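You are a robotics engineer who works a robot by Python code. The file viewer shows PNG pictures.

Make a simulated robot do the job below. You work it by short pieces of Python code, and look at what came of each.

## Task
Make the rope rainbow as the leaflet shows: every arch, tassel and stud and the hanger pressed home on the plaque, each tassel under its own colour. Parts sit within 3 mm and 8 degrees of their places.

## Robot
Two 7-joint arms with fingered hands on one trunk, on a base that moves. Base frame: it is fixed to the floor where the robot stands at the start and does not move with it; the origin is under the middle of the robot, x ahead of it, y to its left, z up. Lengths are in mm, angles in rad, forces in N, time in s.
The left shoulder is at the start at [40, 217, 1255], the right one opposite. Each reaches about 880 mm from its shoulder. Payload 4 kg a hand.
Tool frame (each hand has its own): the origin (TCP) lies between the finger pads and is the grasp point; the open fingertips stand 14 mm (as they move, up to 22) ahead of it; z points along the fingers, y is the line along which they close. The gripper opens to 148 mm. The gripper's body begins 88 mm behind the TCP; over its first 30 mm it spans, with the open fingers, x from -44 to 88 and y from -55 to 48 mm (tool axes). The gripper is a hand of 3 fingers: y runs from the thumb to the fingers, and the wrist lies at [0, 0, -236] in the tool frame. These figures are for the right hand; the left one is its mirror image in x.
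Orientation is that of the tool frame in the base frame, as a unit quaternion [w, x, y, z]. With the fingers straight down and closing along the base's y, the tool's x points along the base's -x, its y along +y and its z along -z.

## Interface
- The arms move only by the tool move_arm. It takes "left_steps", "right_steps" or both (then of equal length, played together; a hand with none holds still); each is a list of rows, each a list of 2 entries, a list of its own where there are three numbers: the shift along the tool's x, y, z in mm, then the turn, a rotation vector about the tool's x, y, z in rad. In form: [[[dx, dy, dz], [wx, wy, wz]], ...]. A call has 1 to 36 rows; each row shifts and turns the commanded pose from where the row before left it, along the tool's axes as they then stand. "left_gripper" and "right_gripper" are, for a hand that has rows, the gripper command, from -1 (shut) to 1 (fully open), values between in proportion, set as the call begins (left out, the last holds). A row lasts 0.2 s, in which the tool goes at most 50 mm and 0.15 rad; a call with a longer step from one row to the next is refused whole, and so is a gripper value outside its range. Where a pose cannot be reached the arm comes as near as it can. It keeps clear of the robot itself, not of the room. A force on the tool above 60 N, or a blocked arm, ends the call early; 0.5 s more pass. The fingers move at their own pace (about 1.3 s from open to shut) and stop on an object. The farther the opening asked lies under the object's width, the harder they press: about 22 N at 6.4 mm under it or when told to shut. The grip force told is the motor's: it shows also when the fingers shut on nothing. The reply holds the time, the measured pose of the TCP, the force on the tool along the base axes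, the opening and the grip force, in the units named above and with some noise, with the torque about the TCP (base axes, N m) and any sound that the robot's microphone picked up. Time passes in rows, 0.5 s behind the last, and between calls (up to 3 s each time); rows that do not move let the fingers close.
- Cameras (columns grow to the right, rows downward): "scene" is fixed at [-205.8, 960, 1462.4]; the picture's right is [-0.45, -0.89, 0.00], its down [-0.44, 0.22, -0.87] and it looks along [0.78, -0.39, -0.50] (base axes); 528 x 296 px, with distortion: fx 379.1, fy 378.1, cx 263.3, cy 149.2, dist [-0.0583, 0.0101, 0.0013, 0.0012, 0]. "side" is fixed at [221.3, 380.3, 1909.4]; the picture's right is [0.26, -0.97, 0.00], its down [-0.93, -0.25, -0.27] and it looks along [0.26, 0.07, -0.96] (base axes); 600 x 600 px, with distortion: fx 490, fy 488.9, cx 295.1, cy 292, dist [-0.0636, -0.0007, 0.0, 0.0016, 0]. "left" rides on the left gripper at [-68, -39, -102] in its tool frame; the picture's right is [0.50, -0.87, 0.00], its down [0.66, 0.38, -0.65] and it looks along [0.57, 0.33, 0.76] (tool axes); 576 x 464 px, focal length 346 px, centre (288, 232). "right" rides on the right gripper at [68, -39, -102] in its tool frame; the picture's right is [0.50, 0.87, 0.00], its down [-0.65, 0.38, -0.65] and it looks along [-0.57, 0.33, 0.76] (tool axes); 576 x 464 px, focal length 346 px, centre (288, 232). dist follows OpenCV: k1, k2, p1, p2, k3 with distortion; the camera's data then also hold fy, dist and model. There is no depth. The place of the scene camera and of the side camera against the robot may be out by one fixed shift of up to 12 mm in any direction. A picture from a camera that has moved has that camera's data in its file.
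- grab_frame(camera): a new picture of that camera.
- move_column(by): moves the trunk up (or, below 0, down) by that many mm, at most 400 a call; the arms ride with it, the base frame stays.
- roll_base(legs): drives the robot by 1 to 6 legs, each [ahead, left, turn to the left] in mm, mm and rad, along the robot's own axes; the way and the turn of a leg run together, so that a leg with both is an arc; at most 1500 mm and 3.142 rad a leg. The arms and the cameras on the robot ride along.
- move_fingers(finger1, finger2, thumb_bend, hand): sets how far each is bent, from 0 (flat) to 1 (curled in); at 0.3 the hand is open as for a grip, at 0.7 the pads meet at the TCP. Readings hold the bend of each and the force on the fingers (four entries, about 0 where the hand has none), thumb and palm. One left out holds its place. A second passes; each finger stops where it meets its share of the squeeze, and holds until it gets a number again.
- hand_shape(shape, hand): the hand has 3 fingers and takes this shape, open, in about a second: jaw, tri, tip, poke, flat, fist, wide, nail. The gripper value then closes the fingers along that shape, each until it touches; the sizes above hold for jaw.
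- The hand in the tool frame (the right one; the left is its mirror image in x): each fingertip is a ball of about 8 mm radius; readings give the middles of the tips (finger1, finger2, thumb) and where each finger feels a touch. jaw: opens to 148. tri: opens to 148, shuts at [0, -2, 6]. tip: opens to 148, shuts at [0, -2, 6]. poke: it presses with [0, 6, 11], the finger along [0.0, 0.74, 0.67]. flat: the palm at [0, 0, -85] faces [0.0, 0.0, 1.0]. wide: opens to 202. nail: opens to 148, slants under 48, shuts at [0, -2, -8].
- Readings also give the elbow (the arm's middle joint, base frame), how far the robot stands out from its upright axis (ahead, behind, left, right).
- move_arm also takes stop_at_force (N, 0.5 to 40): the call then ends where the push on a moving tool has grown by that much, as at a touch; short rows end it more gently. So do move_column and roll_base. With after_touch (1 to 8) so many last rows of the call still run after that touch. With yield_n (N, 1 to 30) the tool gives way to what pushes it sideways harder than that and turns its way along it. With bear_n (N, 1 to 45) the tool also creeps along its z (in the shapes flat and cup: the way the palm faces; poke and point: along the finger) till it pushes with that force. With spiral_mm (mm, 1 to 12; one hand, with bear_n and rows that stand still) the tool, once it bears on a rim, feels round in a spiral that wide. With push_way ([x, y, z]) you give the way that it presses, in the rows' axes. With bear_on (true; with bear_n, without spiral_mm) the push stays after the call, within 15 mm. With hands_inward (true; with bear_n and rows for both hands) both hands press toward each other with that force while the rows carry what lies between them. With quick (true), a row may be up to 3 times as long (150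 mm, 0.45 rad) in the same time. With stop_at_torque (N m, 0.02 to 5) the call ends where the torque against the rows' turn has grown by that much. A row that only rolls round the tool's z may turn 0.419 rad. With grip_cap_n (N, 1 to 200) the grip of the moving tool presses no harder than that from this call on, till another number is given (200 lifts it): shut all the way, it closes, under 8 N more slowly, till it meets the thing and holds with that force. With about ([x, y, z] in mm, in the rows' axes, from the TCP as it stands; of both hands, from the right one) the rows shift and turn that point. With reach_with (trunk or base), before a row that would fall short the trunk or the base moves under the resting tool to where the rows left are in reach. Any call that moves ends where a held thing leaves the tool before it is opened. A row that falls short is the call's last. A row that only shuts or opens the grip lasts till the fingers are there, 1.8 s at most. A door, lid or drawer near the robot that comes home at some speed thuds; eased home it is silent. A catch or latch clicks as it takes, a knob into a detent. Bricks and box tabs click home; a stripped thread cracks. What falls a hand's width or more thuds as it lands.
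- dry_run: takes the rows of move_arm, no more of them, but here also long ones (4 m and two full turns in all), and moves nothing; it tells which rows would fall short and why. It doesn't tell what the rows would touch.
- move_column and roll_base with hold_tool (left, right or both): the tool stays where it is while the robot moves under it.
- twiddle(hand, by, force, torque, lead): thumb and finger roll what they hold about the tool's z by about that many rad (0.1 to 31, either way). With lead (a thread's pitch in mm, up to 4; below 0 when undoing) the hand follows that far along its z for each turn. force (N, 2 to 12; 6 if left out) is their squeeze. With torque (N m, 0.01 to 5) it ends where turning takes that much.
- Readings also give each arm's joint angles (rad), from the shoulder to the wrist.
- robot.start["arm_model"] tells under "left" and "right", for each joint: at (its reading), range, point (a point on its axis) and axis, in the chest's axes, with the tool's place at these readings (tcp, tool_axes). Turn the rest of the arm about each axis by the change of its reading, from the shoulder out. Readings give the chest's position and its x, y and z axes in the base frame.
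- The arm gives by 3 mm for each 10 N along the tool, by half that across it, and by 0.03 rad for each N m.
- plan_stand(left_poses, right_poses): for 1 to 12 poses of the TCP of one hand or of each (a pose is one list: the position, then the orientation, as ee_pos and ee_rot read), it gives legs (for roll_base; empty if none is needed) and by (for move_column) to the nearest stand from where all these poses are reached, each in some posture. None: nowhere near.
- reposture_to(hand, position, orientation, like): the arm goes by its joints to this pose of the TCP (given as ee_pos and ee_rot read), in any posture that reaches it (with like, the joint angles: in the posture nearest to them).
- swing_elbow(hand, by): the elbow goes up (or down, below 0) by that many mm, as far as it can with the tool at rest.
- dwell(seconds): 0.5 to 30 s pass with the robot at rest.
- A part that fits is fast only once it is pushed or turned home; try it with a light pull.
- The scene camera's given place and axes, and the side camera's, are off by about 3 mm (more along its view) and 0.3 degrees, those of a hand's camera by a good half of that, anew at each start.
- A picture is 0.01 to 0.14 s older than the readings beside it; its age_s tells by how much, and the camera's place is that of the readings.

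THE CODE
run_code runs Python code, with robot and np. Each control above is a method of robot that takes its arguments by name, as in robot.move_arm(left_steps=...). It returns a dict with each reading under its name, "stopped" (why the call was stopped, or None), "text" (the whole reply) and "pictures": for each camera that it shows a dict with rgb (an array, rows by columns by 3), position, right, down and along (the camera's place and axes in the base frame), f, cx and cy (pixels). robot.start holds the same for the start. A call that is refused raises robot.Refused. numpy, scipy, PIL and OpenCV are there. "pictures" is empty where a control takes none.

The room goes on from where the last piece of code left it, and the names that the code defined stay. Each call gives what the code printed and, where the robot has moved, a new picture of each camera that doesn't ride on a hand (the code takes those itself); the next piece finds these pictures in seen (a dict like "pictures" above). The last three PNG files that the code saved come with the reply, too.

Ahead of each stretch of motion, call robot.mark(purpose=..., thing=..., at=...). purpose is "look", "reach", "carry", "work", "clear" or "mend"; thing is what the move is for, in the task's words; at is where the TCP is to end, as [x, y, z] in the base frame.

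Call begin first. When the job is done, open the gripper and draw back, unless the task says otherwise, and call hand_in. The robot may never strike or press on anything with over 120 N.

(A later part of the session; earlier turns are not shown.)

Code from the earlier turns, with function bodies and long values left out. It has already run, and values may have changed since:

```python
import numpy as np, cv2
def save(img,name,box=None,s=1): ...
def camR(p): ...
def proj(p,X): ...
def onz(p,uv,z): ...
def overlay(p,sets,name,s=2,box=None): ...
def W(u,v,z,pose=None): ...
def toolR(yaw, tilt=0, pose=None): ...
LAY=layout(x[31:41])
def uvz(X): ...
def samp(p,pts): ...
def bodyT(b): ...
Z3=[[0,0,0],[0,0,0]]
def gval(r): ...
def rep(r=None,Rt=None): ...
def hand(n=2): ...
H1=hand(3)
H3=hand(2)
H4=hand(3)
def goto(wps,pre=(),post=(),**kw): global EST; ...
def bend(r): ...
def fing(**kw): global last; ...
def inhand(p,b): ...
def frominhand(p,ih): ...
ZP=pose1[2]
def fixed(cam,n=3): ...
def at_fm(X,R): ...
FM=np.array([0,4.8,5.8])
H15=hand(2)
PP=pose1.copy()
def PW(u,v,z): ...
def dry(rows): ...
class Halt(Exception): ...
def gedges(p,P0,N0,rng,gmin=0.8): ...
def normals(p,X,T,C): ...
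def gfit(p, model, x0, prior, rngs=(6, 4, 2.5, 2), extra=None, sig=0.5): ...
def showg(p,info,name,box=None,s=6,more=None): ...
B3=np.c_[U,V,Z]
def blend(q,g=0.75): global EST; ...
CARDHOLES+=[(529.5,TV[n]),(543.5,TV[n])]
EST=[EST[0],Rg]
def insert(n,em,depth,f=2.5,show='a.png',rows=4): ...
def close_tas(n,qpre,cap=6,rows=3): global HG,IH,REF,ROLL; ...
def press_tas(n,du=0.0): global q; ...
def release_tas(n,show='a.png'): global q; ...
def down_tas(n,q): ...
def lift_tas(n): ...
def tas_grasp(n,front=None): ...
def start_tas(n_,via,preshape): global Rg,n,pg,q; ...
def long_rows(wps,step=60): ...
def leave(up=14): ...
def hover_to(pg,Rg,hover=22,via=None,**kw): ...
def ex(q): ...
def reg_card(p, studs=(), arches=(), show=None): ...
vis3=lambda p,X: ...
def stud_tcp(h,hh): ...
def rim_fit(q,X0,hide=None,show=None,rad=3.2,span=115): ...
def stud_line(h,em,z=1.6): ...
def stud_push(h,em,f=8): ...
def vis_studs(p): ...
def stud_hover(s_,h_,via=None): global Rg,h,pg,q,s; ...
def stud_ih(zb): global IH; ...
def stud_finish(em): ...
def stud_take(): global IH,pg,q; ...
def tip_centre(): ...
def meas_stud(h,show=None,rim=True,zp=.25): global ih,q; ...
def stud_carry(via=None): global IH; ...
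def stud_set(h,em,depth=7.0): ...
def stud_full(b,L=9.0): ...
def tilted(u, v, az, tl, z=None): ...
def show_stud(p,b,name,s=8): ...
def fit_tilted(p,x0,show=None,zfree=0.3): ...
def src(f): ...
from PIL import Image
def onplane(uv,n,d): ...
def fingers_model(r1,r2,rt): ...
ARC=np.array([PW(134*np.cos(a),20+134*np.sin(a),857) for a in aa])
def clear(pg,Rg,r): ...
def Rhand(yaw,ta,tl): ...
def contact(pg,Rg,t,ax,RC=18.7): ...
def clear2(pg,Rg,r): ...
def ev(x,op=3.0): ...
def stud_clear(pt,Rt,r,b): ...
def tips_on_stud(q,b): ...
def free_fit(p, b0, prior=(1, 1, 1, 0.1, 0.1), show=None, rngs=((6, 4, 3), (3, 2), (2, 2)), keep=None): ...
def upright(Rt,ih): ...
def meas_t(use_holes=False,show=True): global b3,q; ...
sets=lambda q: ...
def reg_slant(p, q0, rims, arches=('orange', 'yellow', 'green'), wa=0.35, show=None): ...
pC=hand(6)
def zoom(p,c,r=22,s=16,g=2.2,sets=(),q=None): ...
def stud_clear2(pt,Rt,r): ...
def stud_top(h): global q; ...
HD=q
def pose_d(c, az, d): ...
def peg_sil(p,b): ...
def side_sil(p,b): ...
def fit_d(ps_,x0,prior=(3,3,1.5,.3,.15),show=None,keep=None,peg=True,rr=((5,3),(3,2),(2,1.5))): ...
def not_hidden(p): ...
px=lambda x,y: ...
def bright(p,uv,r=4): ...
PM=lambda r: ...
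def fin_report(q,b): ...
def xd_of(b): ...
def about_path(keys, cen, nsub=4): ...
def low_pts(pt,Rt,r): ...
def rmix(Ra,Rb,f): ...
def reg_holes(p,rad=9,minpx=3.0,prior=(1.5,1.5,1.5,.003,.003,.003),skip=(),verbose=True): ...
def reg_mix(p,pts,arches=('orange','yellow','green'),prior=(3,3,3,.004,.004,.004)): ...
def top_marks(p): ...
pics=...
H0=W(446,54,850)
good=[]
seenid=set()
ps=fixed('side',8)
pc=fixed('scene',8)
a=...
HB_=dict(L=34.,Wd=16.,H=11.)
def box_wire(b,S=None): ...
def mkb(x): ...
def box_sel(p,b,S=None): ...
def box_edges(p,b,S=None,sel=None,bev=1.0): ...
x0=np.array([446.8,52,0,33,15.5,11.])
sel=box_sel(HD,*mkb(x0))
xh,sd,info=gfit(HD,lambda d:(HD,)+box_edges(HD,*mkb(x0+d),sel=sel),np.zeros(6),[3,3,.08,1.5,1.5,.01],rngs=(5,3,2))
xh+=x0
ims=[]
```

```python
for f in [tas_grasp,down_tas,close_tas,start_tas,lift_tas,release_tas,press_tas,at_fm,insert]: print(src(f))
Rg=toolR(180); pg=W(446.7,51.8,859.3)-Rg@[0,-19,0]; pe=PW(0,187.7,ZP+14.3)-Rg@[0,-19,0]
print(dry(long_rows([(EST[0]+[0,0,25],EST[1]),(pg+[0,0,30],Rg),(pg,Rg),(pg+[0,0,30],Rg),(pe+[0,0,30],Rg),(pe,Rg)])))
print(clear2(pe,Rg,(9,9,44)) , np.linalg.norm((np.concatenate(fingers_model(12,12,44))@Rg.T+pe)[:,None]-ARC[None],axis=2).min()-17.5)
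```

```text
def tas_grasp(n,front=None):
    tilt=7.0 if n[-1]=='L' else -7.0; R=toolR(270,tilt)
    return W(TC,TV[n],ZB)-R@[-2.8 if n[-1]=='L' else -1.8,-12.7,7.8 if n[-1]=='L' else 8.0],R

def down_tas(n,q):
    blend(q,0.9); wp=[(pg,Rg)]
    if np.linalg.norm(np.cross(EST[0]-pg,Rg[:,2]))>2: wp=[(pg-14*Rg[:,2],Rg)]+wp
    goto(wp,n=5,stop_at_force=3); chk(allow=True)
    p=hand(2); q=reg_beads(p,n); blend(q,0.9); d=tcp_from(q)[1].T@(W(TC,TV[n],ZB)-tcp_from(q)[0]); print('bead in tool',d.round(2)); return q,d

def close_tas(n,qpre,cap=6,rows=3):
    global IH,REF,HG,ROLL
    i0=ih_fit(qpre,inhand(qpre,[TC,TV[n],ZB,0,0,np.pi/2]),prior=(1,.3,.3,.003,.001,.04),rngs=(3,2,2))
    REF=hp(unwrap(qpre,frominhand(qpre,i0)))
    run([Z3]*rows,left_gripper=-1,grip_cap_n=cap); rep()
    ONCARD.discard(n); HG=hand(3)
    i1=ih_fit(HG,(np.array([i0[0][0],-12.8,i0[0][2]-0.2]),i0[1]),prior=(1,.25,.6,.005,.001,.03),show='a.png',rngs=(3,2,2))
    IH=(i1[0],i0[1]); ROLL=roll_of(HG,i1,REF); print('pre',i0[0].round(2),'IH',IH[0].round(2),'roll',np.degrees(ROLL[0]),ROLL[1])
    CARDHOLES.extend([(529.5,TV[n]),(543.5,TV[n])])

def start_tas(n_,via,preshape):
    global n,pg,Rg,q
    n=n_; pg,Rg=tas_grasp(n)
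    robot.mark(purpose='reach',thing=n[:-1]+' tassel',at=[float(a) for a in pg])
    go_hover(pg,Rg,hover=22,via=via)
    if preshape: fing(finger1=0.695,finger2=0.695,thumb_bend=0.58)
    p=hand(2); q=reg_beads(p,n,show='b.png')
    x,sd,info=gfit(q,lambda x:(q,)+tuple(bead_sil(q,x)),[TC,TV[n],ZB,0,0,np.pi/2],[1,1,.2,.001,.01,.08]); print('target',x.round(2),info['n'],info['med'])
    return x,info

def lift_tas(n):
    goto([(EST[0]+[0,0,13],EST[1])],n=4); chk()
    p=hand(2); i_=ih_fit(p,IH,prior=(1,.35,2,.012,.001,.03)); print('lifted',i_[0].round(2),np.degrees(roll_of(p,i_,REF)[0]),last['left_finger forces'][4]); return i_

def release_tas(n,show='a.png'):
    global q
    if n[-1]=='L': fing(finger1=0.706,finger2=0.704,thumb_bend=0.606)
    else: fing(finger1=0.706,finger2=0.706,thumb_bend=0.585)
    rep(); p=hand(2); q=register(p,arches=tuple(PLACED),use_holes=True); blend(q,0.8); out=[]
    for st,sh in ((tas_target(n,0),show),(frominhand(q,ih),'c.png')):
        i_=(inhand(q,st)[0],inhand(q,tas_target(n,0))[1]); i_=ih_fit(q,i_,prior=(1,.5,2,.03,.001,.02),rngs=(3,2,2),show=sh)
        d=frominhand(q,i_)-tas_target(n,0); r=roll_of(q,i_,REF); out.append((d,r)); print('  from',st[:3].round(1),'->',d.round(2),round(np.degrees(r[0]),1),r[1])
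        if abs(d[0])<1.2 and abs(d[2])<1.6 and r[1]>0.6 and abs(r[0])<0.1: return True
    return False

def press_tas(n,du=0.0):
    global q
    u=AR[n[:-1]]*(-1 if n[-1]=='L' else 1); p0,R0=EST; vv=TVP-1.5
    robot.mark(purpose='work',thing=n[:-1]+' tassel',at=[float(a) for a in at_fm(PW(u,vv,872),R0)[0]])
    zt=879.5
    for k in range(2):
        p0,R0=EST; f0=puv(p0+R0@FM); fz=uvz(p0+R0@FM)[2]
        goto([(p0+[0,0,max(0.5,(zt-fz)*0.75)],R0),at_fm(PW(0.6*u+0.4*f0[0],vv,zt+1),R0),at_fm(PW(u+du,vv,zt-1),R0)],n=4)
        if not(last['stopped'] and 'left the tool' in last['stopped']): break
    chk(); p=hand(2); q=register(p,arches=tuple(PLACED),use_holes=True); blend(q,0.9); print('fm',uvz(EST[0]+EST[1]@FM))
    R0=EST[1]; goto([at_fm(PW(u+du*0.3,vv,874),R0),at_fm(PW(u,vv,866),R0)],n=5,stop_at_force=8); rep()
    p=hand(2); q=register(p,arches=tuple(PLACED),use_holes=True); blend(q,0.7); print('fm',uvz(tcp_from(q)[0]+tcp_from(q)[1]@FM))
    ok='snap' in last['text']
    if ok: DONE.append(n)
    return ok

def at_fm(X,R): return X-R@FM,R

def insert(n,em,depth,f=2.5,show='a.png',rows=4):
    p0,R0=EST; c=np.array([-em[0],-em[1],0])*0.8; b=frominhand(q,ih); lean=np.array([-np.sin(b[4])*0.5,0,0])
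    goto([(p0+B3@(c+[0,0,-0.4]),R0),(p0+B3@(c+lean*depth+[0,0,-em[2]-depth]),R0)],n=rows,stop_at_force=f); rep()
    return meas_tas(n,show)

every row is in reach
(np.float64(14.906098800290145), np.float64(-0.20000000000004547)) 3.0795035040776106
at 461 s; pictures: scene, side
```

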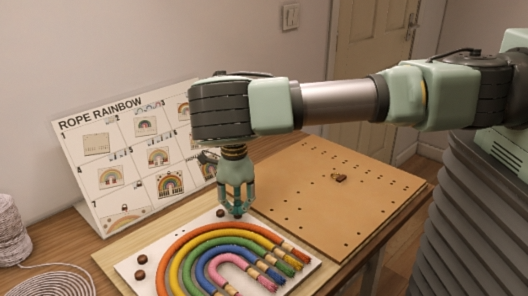

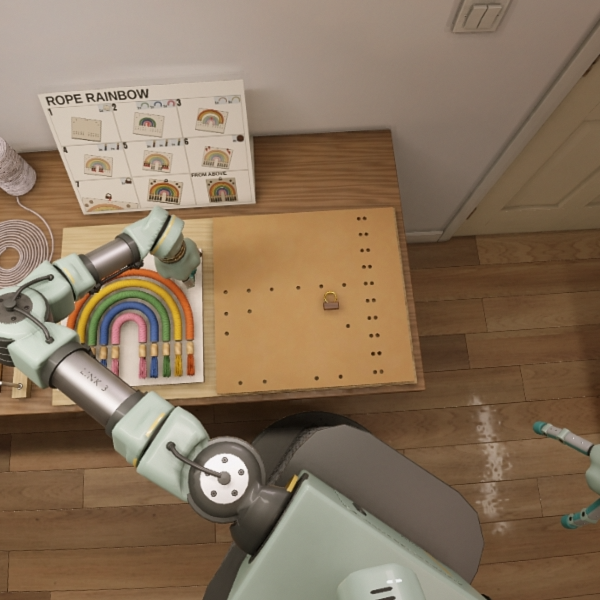

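```python
Rg=toolR(180); pg=W(446.7,51.8,859.3)-Rg@[0,-19.9,0]
robot.mark(purpose='reach',thing='hanger',at=[float(a) for a in pg])
leave(9); hover_to(pg,Rg,hover=21,left_gripper=gval(11),grip_cap_n=9)
fing(finger1=0.688,finger2=0.688,thumb_bend=bend(46.5)); rep()
p=hand(6); HH1raw=p; q=reg_holes(p,skip=[W(446,55,845)]); HH1=q
overlay(q,[(np.array([W(u,v,845) for u,v in CARDHOLES]),(0,255,0)),(box_wire(*mkb(xh)),(0,255,255))],'c.png',s=2)
```

```text
t 464.8 stop None uvz [426.79  50.1  878.4 ] F [ 0.2 -1.  -0.2] M [ 0.    0.   -0.01] gap 6.2 grip 0.0 rot [ 0.     0.002 -0.005]
    left_bend: [0.68, 0.68, 0.68]
    left_finger forces: [0.0, 0.0, 0.0, 0.1, 0.0, 0.1]
    left_fingertips: [[-9.1, 4.6, 5.1], [8.7, 4.3, 6.5], [0.7, -11.2, 6.0]]
    left_joint angles: [1.422, 0.984, -1.843, 2.1, -2.297, 1.518, -0.195]
    left joints allow a turn about the tool's z of: [3.142, -3.665]
t 466.1 stop None uvz [426.64  50.26 878.3 ] F [ 0.7  0.3 -0.1] M [ 0.05 -0.02 -0.04] gap 25.3 grip 0.0 
    left_mean force: [0.09, 0.04, 0.03]
    left_bend: [0.68, 0.68, 0.57]
    left_finger forces: [0.0, 0.0, 0.1, 0.0, 0.0, 0.0]
    left_fingertips: [[-10.4, 4.9, 5.8], [9.9, 4.6, 5.9], [0.5, -32.5, 6.4]]
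    left_joint angles: [1.422, 0.984, -1.845, 2.1, -2.297, 1.518, -0.195]
holes 7 res 0.87 d [-0.982  1.182  1.119 -0.001 -0.001 -0.001] sd [0.42 0.31 0.32] tcp [425.55  50.14 879.12] est [426.8  51.8 880.3]
at 466 s; pictures: scene, side, c.png
```

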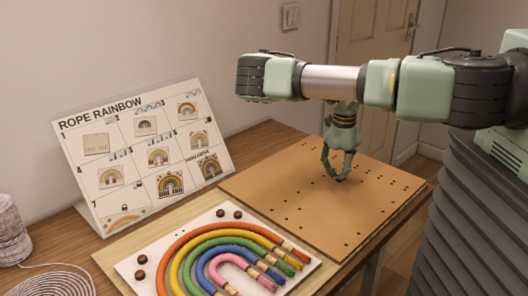

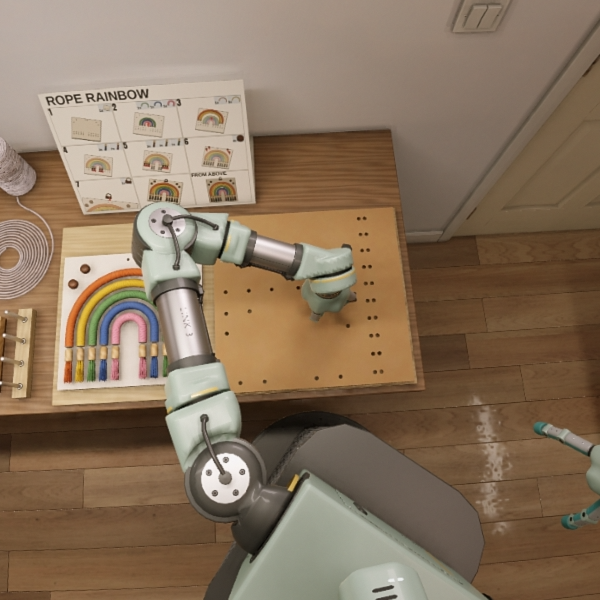

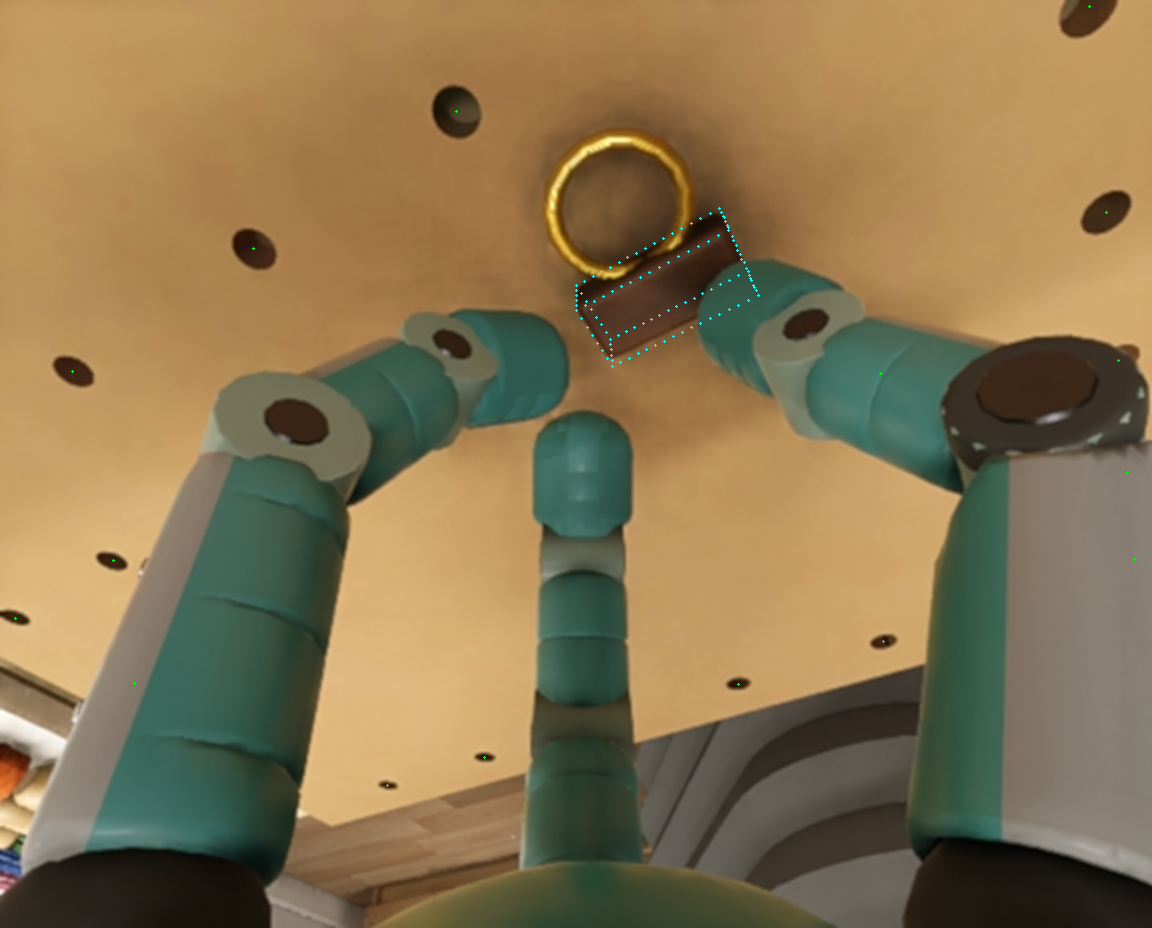

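```python
p=hand(6); q=reg_holes(p,skip=[W(446,55,845)]); HH1=q
HB_=dict(L=32.5,Wd=15.4,H=10.,vr=19.,zr=5.,R=13.,r=1.6)
RA=np.radians(np.linspace(-40,220,30))
def ring_edges(p,b,S=None):
    S=S or HB_; t,Rm=bodyT(b); e=np.c_[np.cos(RA),np.sin(RA),0*RA]; c=(S['R']*e+[0,S['vr'],S['zr']])@Rm.T+t; T=np.c_[-e[:,1],e[:,0],0*RA]@Rm.T
    n=np.cross(T,p['position']-c); n/=np.linalg.norm(n,axis=1,keepdims=True)
    return np.r_[c+S['r']*n,c-S['r']*n],np.r_[T,T],np.r_[c,c]
def hang_edges(p,b,S=None,sel=None):
    A=box_edges(p,b,S,sel); B=ring_edges(p,b,S); return tuple(np.concatenate([A[i],B[i]]) for i in range(3))
KEYS=('L','Wd','H','vr','zr','R','r')
def mkh(x): return np.r_[x[0],x[1],845,0,0,x[2]],dict(zip(KEYS,x[3:]))
x0=np.r_[446.7,51.7,0,[HB_[k] for k in KEYS]]
sel=box_sel(q,*mkh(x0)); selD=box_sel(HD,*mkh(x0))
def hid(p,b,S,X):
    # edge points of the block that lie behind the ring
    rp=proj(p,ring_edges(p,b,S)[2]); return np.min(np.linalg.norm(proj(p,X)[:,None]-rp[None],axis=2),1)<9
for it in range(2):
    X=hang_edges(q,*mkh(x0),sel=sel)[0]; nb=len(X)-60; keep=np.r_[~hid(q,*mkh(x0),X[:nb]),np.ones(60,bool)]
    XD,TD,CD=box_edges(HD,*mkh(x0),sel=selD); P0,N=normals(HD,XD,TD,CD); off,ok=gedges(HD,P0,N,3); ED=(P0+N*off[:,None])[ok]; ND=N[ok]; okD=ok
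    ex=lambda d:((proj(HD,box_edges(HD,*mkh(x0+d),sel=selD)[0][okD])-ED)*ND).sum(1)/1.2
    dx,sd,info=gfit(q,lambda d:(q,)+tuple(a[keep] for a in hang_edges(q,*mkh(x0+d),sel=sel)),np.zeros(10),[2,2,.05,1.5,1,1.5,2,.7,1,.3],rngs=(6,4,2) if it==0 else (2,2),extra=ex); x0=x0+dx
print(x0.round(2),sd.round(2),info['n'],info['med']); showg(q,info,'a.png'); save(p['rgb'],'b.png',box=(260,55,400,195),s=7)
```

```text
holes 7 res 0.86 d [-0.984  1.186  1.118 -0.001 -0.001 -0.001] sd [0.42 0.31 0.32] tcp [425.55  50.14 879.12] est [426.8  51.8 880.3]
[446.32  50.97   0.01  33.92  15.1    8.19  19.6    4.93  12.87   0.67] [0.05 0.08 0.   0.12 0.14 0.27 0.22 0.59 0.07 0.03] 102 0.33
at 466 s; pictures: a.png, b.png
```

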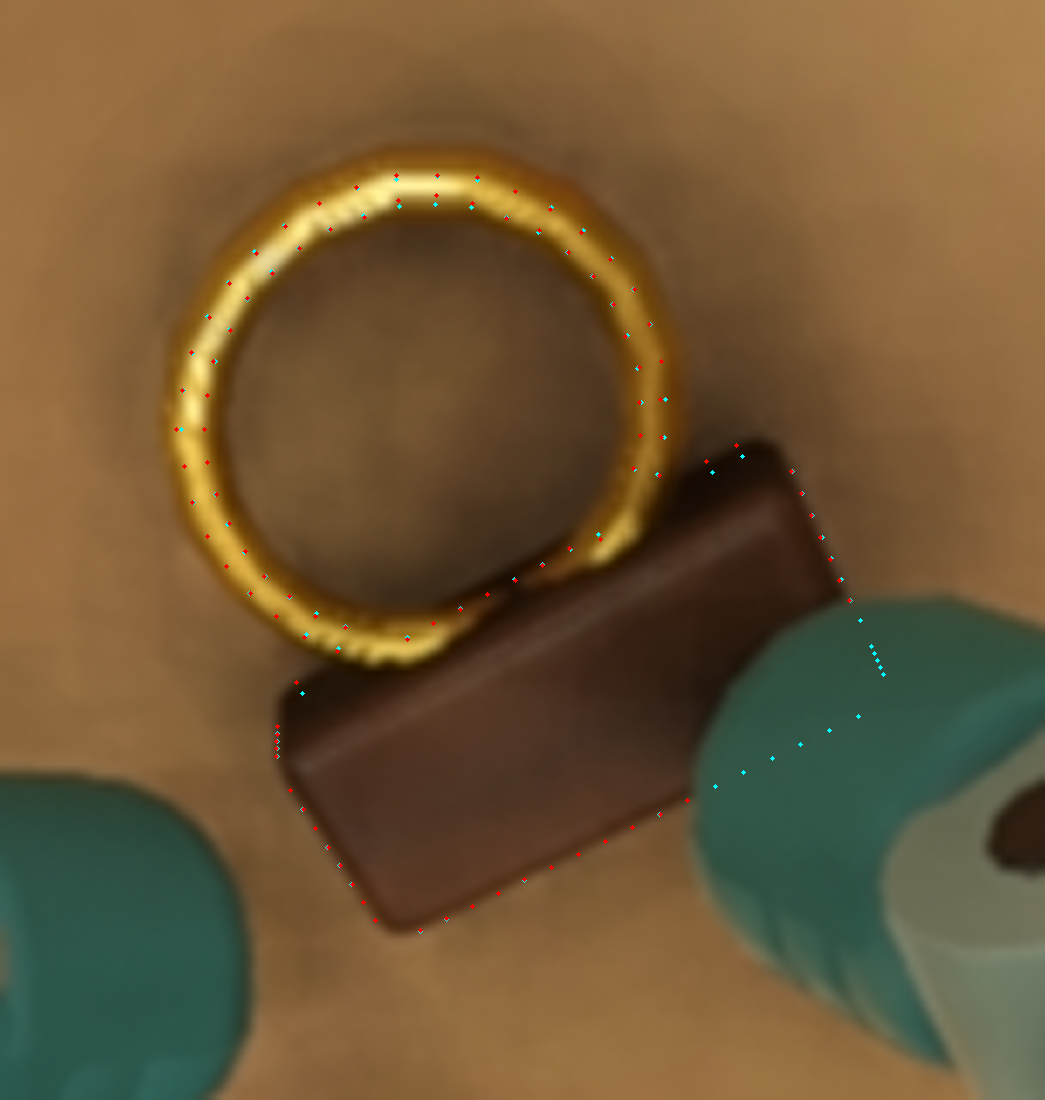

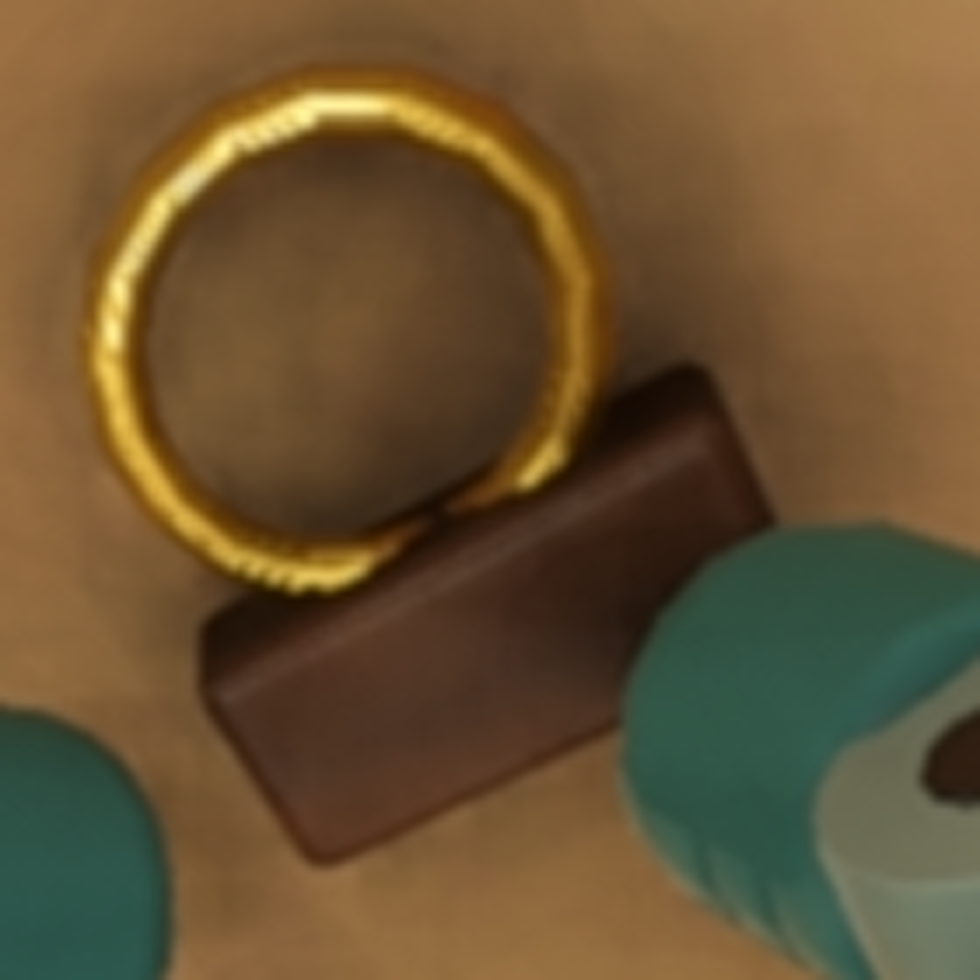

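```python
ims=[]
for nm,P_ in(('H4',H4),('H3',H3),('H1',H1),('H15',H15)):
    m=proj(P_,W(446,54,850))[0].astype(int); box=(max(0,m[0]-40),m[1]-40,max(0,m[0]-40)+80,m[1]+40); box=box if box[2]<=576 else (496,box[1],576,box[3])
    mk_=lambda d:(np.r_[446.3+d[0],51.2+d[1],845,0,0,0.005],dict(L=34,Wd=15.5+d[3],H=9+d[2]))
    sl=box_sel(P_,*mk_(np.zeros(4)))
    if nm=='H15': d0=np.array([-4,3,0,0.])
    else: d0=np.zeros(4)
    X=box_edges(P_,*mk_(d0),sel=sl)[0]; uv=proj(P_,X); col=samp(P_,uv); keep=(col[:,0]>col[:,1]*1.22)&(uv[:,0]>5)&(uv[:,0]<570)
    if nm in('H4','H3'): keep&=~((np.array([uvz(x) for x in X])[:,1]>56)&(np.abs(np.array([uvz(x) for x in X])[:,0]-446)<14))
    d,sd,info=gfit(P_,lambda d:(P_,)+tuple(a[keep] for a in box_edges(P_,*mk_(d),sel=sl)),d0,[4,4,2,.5],rngs=(6,4,2,2)); print(nm,d.round(2),sd.round(2),info['n'],info['med'])
    overlay(P_,[(box_wire(*mk_(d)),(0,255,255))],'tmp.png',s=7,box=box); ims.append(np.array(Image.open('tmp.png')))
Image.fromarray(np.vstack([np.hstack(ims[:2]),np.hstack(ims[2:])])).save('b.png')
c=proj(pC,W(446,60,850))[0].astype(int); save(pC['rgb'],'a.png',box=(c[0]-28,c[1]-14,c[0]+28,c[1]+14),s=20); print(np.linalg.norm(pC['position']-W(446,60,850)),uvz(pC['position']))
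```

```text
H4 [ 1.89  1.39 -0.36  0.14] [0.19 0.1  0.19 0.18] 45 0.22
H3 [ 1.05 -0.31  0.   -0.  ] [0.21 0.27 2.   0.5 ] 10 0.23
H1 [ 0.6  -0.28 -0.25  0.  ] [0.16 0.27 0.22 0.5 ] 33 0.28
H15 [-0.68  3.02 -0.45  0.  ] [0.19 4.   0.23 0.5 ] 6 0.11
475.42737494793306 [ 13.601 240.027 931.564]
at 466 s; pictures: tmp.png, b.png, a.png
```

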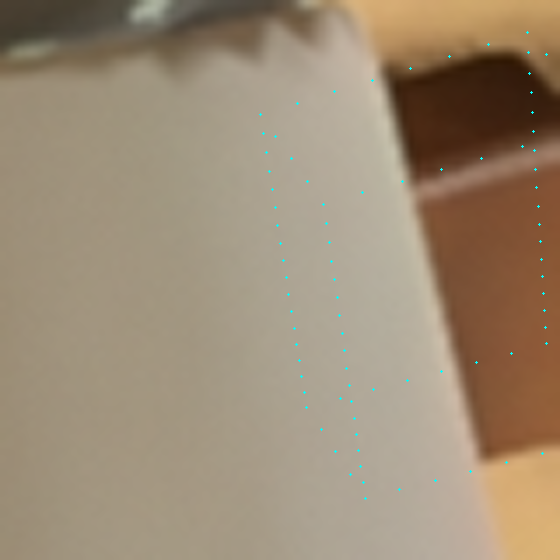

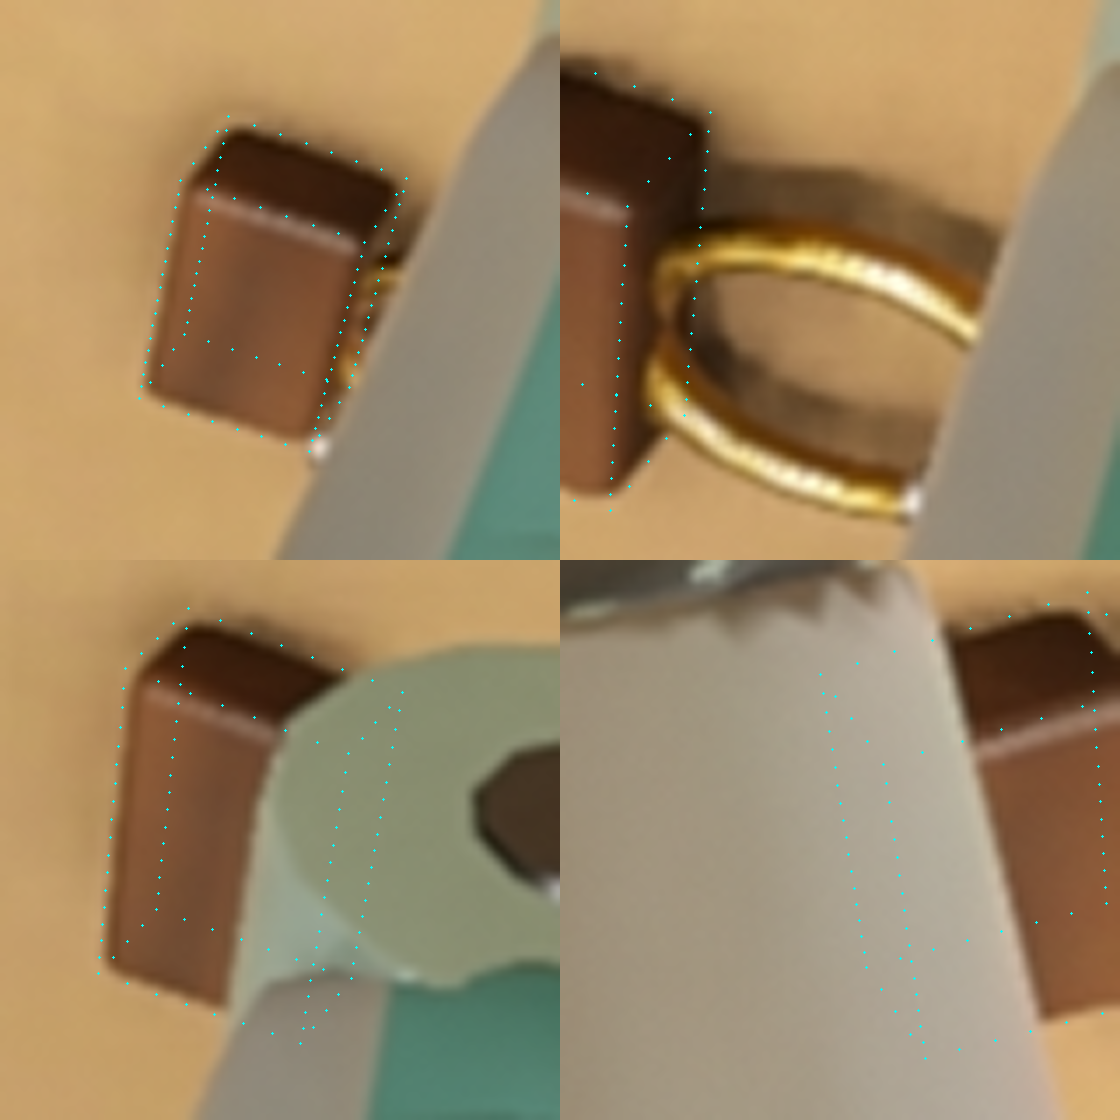

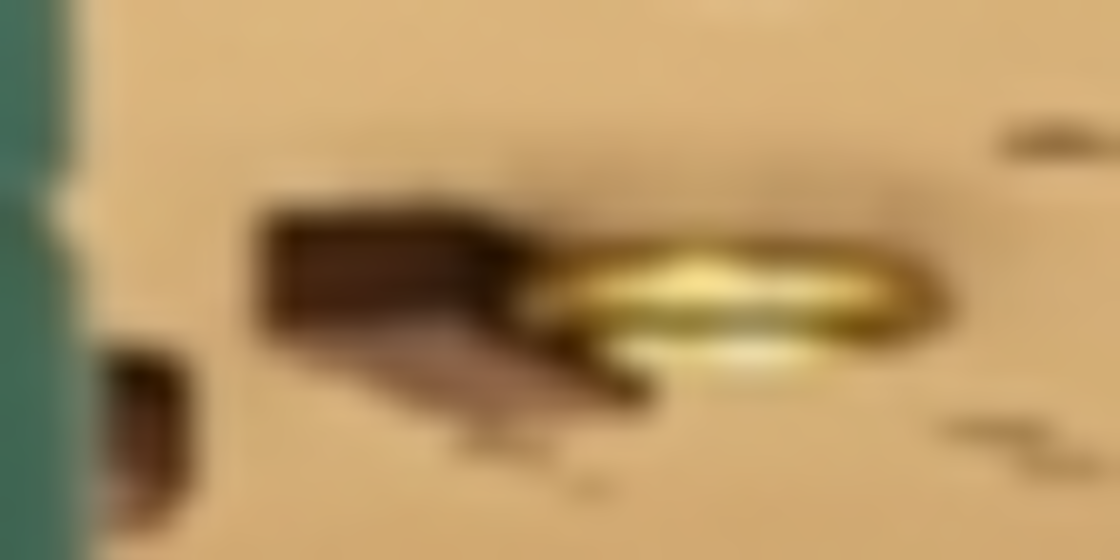

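```python
HB_=dict(L=34.,Wd=16.,H=9.,vr=19.6,zr=4.5,R=13.,r=1.6); BEV=1.6
def hang_fit(p,b0,prior=(1,1,.01,.001,.001,.04),rngs=(4,3,2),show=None,ring=False):
    b0=np.array(b0,float); sel=box_sel(p,b0); X=box_edges(p,b0,sel=sel,bev=BEV)[0]; keep=~hid(p,b0,HB_,X)
    def model(d):
        A=tuple(a[keep] for a in box_edges(p,b0+d,sel=sel,bev=BEV))
        if ring: B=ring_edges(p,b0+d); A=tuple(np.concatenate([A[i],B[i]]) for i in range(3))
        return (p,)+A
    d,sd,info=gfit(p,model,np.zeros(6),prior,rngs=rngs)
    if show: showg(p,info,show)
    print('hanger',(b0+d).round(3),'sd',sd.round(3),info['n'],info['med']); return b0+d
bh=hang_fit(HH1,[446.3,51.3,845,0,0,0.005]); hang_fit(HD,bh)
blend(HH1,0.9); Rg=toolR(180+np.degrees(bh[5])*0.7); pg=W(bh[0],bh[1],858.4)-Rg@[0,-20.6,0]
last=robot.dwell(seconds=0.5); print(last['left_fingertips'])
if last['left_fingertips'][2][1]>-42: raise Halt('thumb')
goto([(pg+[0,0,10],Rg),(pg,Rg)],n=6,stop_at_force=2.5,grip_cap_n=4.5); rep(Rt=Rg)
p=hand(6); q=reg_holes(p,skip=[W(446,55,845)]); blend(q,0.9); HH2=q
b=hang_fit(q,bh,show='a.png'); i_=inhand(q,b); print('in tool',i_[0].round(2),np.degrees(np.arctan2(i_[1][0,0],-i_[1][1,0])).round(2))
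```

```text
hanger [446.407  51.604 844.999   0.      0.      0.002] sd [0.065 0.059 0.01  0.001 0.001 0.006] 41 0.33
hanger [446.677  51.468 844.999  -0.      0.     -0.005] sd [0.058 0.041 0.01  0.001 0.001 0.004] 31 0.15
[[-10.4, 4.9, 5.8], [9.9, 4.6, 5.9], [0.4, -45.2, 6.2]]
t 468.3 stop None uvz [427.12  51.36 857.9 ] F [-0.   0.2 -0.1] M [0.01 0.01 0.02] gap 37.9 grip 0.4 rot [-0.001  0.004  0.002]
    left_bend: [0.68, 0.68, 0.49]
    left_finger forces: [0.1, 0.2, 0.0, 0.0, 0.0, 0.0]
    left_fingertips: [[-10.4, 4.9, 5.8], [9.9, 4.6, 5.9], [-0.8, -46.7, 6.4]]
    left_joint angles: [1.375, 0.972, -1.848, 2.07, -2.321, 1.48, -0.176]
    left joints allow a turn about the tool's z of: [3.142, -3.665]
holes 5 res 0.61 d [-1.569 -1.19   0.153 -0.002 -0.001  0.001] sd [0.38 0.35 0.57] tcp [425.29  50.26 858.67] est [425.81  51.57 858.4 ]
hanger [446.281  51.669 844.999  -0.      0.      0.002] sd [0.046 0.047 0.01  0.001 0.001 0.005] 52 0.3
in tool [ -1.36 -21.01  13.66] 0.1
at 468 s; pictures: scene, side, a.png
```

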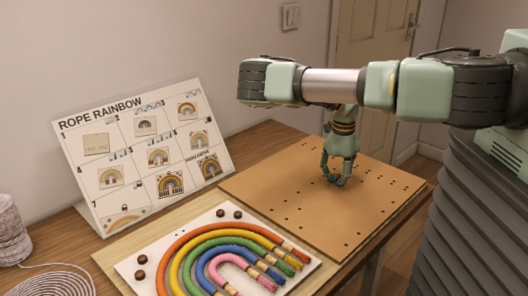

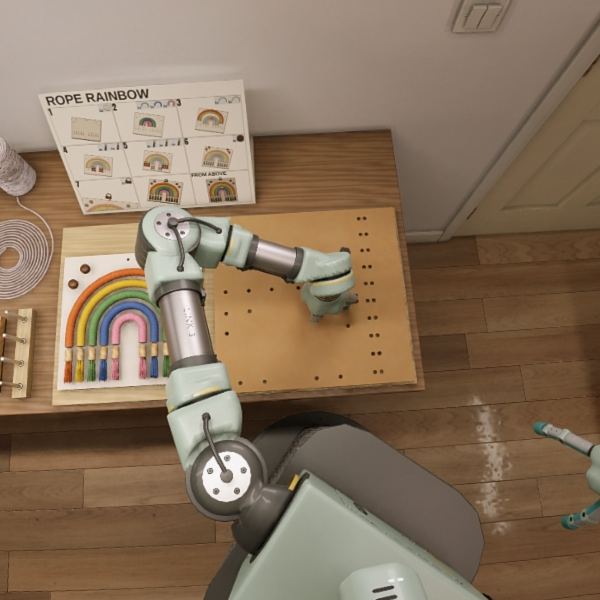

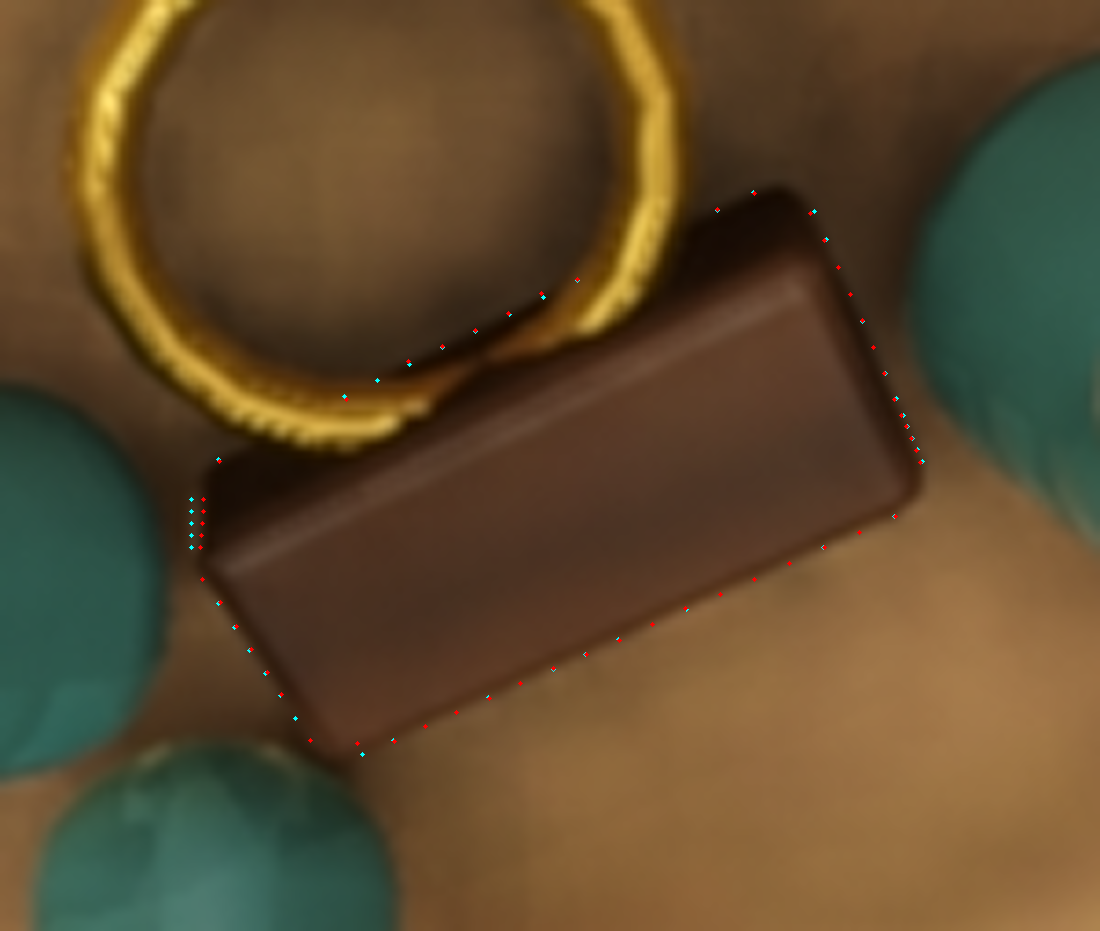

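```python
goto([(EST[0]+B3@[0.2,1.0,-0.3],EST[1])],n=2,post=[Z3]*6,left_gripper=-1,grip_cap_n=4.5); rep()
p=hand(6); q=reg_holes(p,skip=[W(446,55,845)]); blend(q,0.9); HH3=q
b=hang_fit(q,bh,show='a.png'); IH=inhand(q,b); print('in tool',IH[0].round(2),np.degrees(np.arctan2(IH[1][0,0],-IH[1][1,0])).round(2))
```

```text
t 470.5 stop None uvz [426.9   51.65 857.5 ] F [-0.  -0.1  3. ] M [-0.   -0.03  0.03] gap 34.6 grip 4.0 
    left_mean force: [-0.18, -0.2, 1.81]
    left_bend: [0.7, 0.7, 0.51]
    left_finger forces: [0.0, 5.8, 0.1, 0.0, 4.8, 0.0]
    left_fingertips: [[-5.7, 4.2, 5.7], [6.4, 4.7, 6.1], [0.2, -43.1, 6.5]]
    left_touch: [-, [2.4, 1.0, 6.4], [0.1, -36.9, 6.7]]
    left_joint angles: [1.374, 0.974, -1.848, 2.068, -2.321, 1.478, -0.178]
    left joints allow a turn about the tool's z of: [3.142, -3.665]
holes 5 res 0.63 d [-1.601 -1.213  0.224 -0.001 -0.001  0.001] sd [0.38 0.34 0.57] tcp [425.11  50.53 858.31] est [425.54  51.39 858.35]
hanger [446.53   52.314 845.     -0.      0.     -0.03 ] sd [0.103 0.048 0.01  0.001 0.001 0.005] 32 0.23
in tool [ -1.73 -21.43  13.31] 1.98
at 471 s; pictures: scene, side, a.png
```

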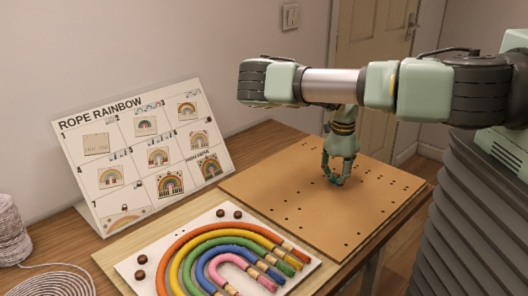

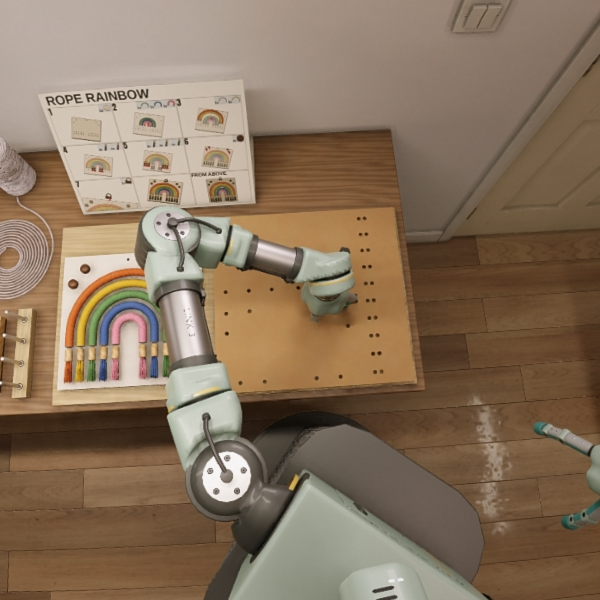

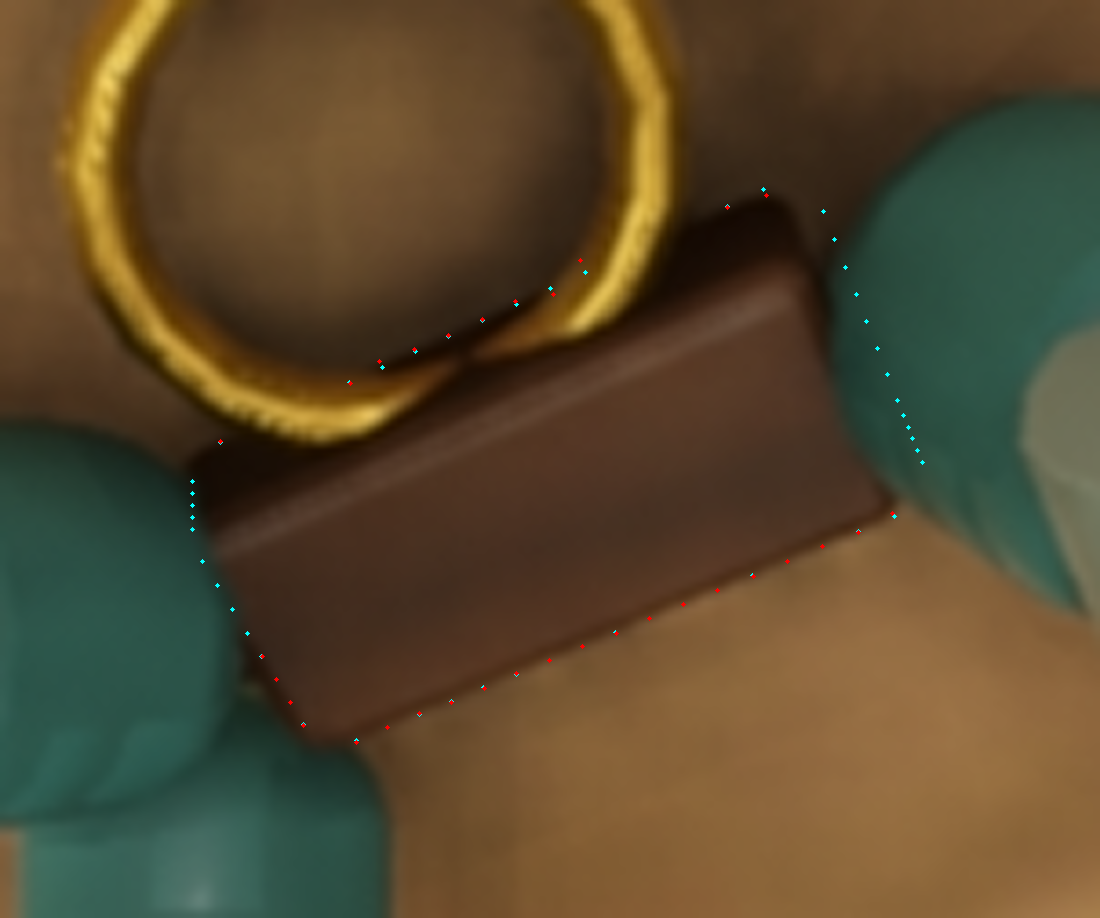

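```python
robot.mark(purpose='carry',thing='hanger',at=[float(a) for a in PW(0,187.7,ZP+14)-Rg@[0,-20.5,0]])
goto([(EST[0]+[0,0,13.5],EST[1])],n=6); rep()
p=hand(6); q=reg_holes(p,skip=[W(446,55,845)]); blend(q,0.9); HH4=q
IH=(np.array([-1.7,-20.6,13.6]),IH[1])
b=hang_fit(q,frominhand(q,IH),prior=(1,1,.3,.02,.01,.04),show='a.png'); i_=inhand(q,b); print('in tool',i_[0].round(2))
Image.fromarray(np.hstack([cv2.resize(P_['rgb'][70:230,260:420],None,fx=4.5,fy=4.5,interpolation=cv2.INTER_CUBIC) for P_ in(HH3,HH4)])).save('b.png')
```

```text
t 472.0 stop None uvz [425.8   52.77 870.9 ] F [-0.2  0.2  0.3] M [ 0.01 -0.    0.01] gap 34.7 grip 4.6 
    left_bend: [0.7, 0.7, 0.51]
    left_finger forces: [0.1, 5.0, 0.1, 0.0, 4.4, 0.0]
    left_fingertips: [[-5.7, 4.2, 5.7], [6.4, 4.7, 6.1], [0.2, -43.1, 6.5]]
    left_touch: [-, [2.5, 0.1, 6.5], [1.2, -36.5, 7.1]]
    left_joint angles: [1.403, 0.983, -1.841, 2.082, -2.302, 1.504, -0.194]
    left joints allow a turn about the tool's z of: [3.142, -3.665]
holes 6 res 1.04 d [-1.27  -0.324  0.444 -0.001 -0.001  0.001] sd [0.41 0.34 0.51] tcp [425.27  52.6  871.84] est [425.16  50.62 871.82]
hanger [445.373  54.285 858.258   0.      0.001  -0.035] sd [0.122 0.198 0.267 0.019 0.01  0.008] 32 0.18
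in tool [ -1.64 -20.11  13.57]
at 472 s; pictures: scene, side, a.png, b.png
```

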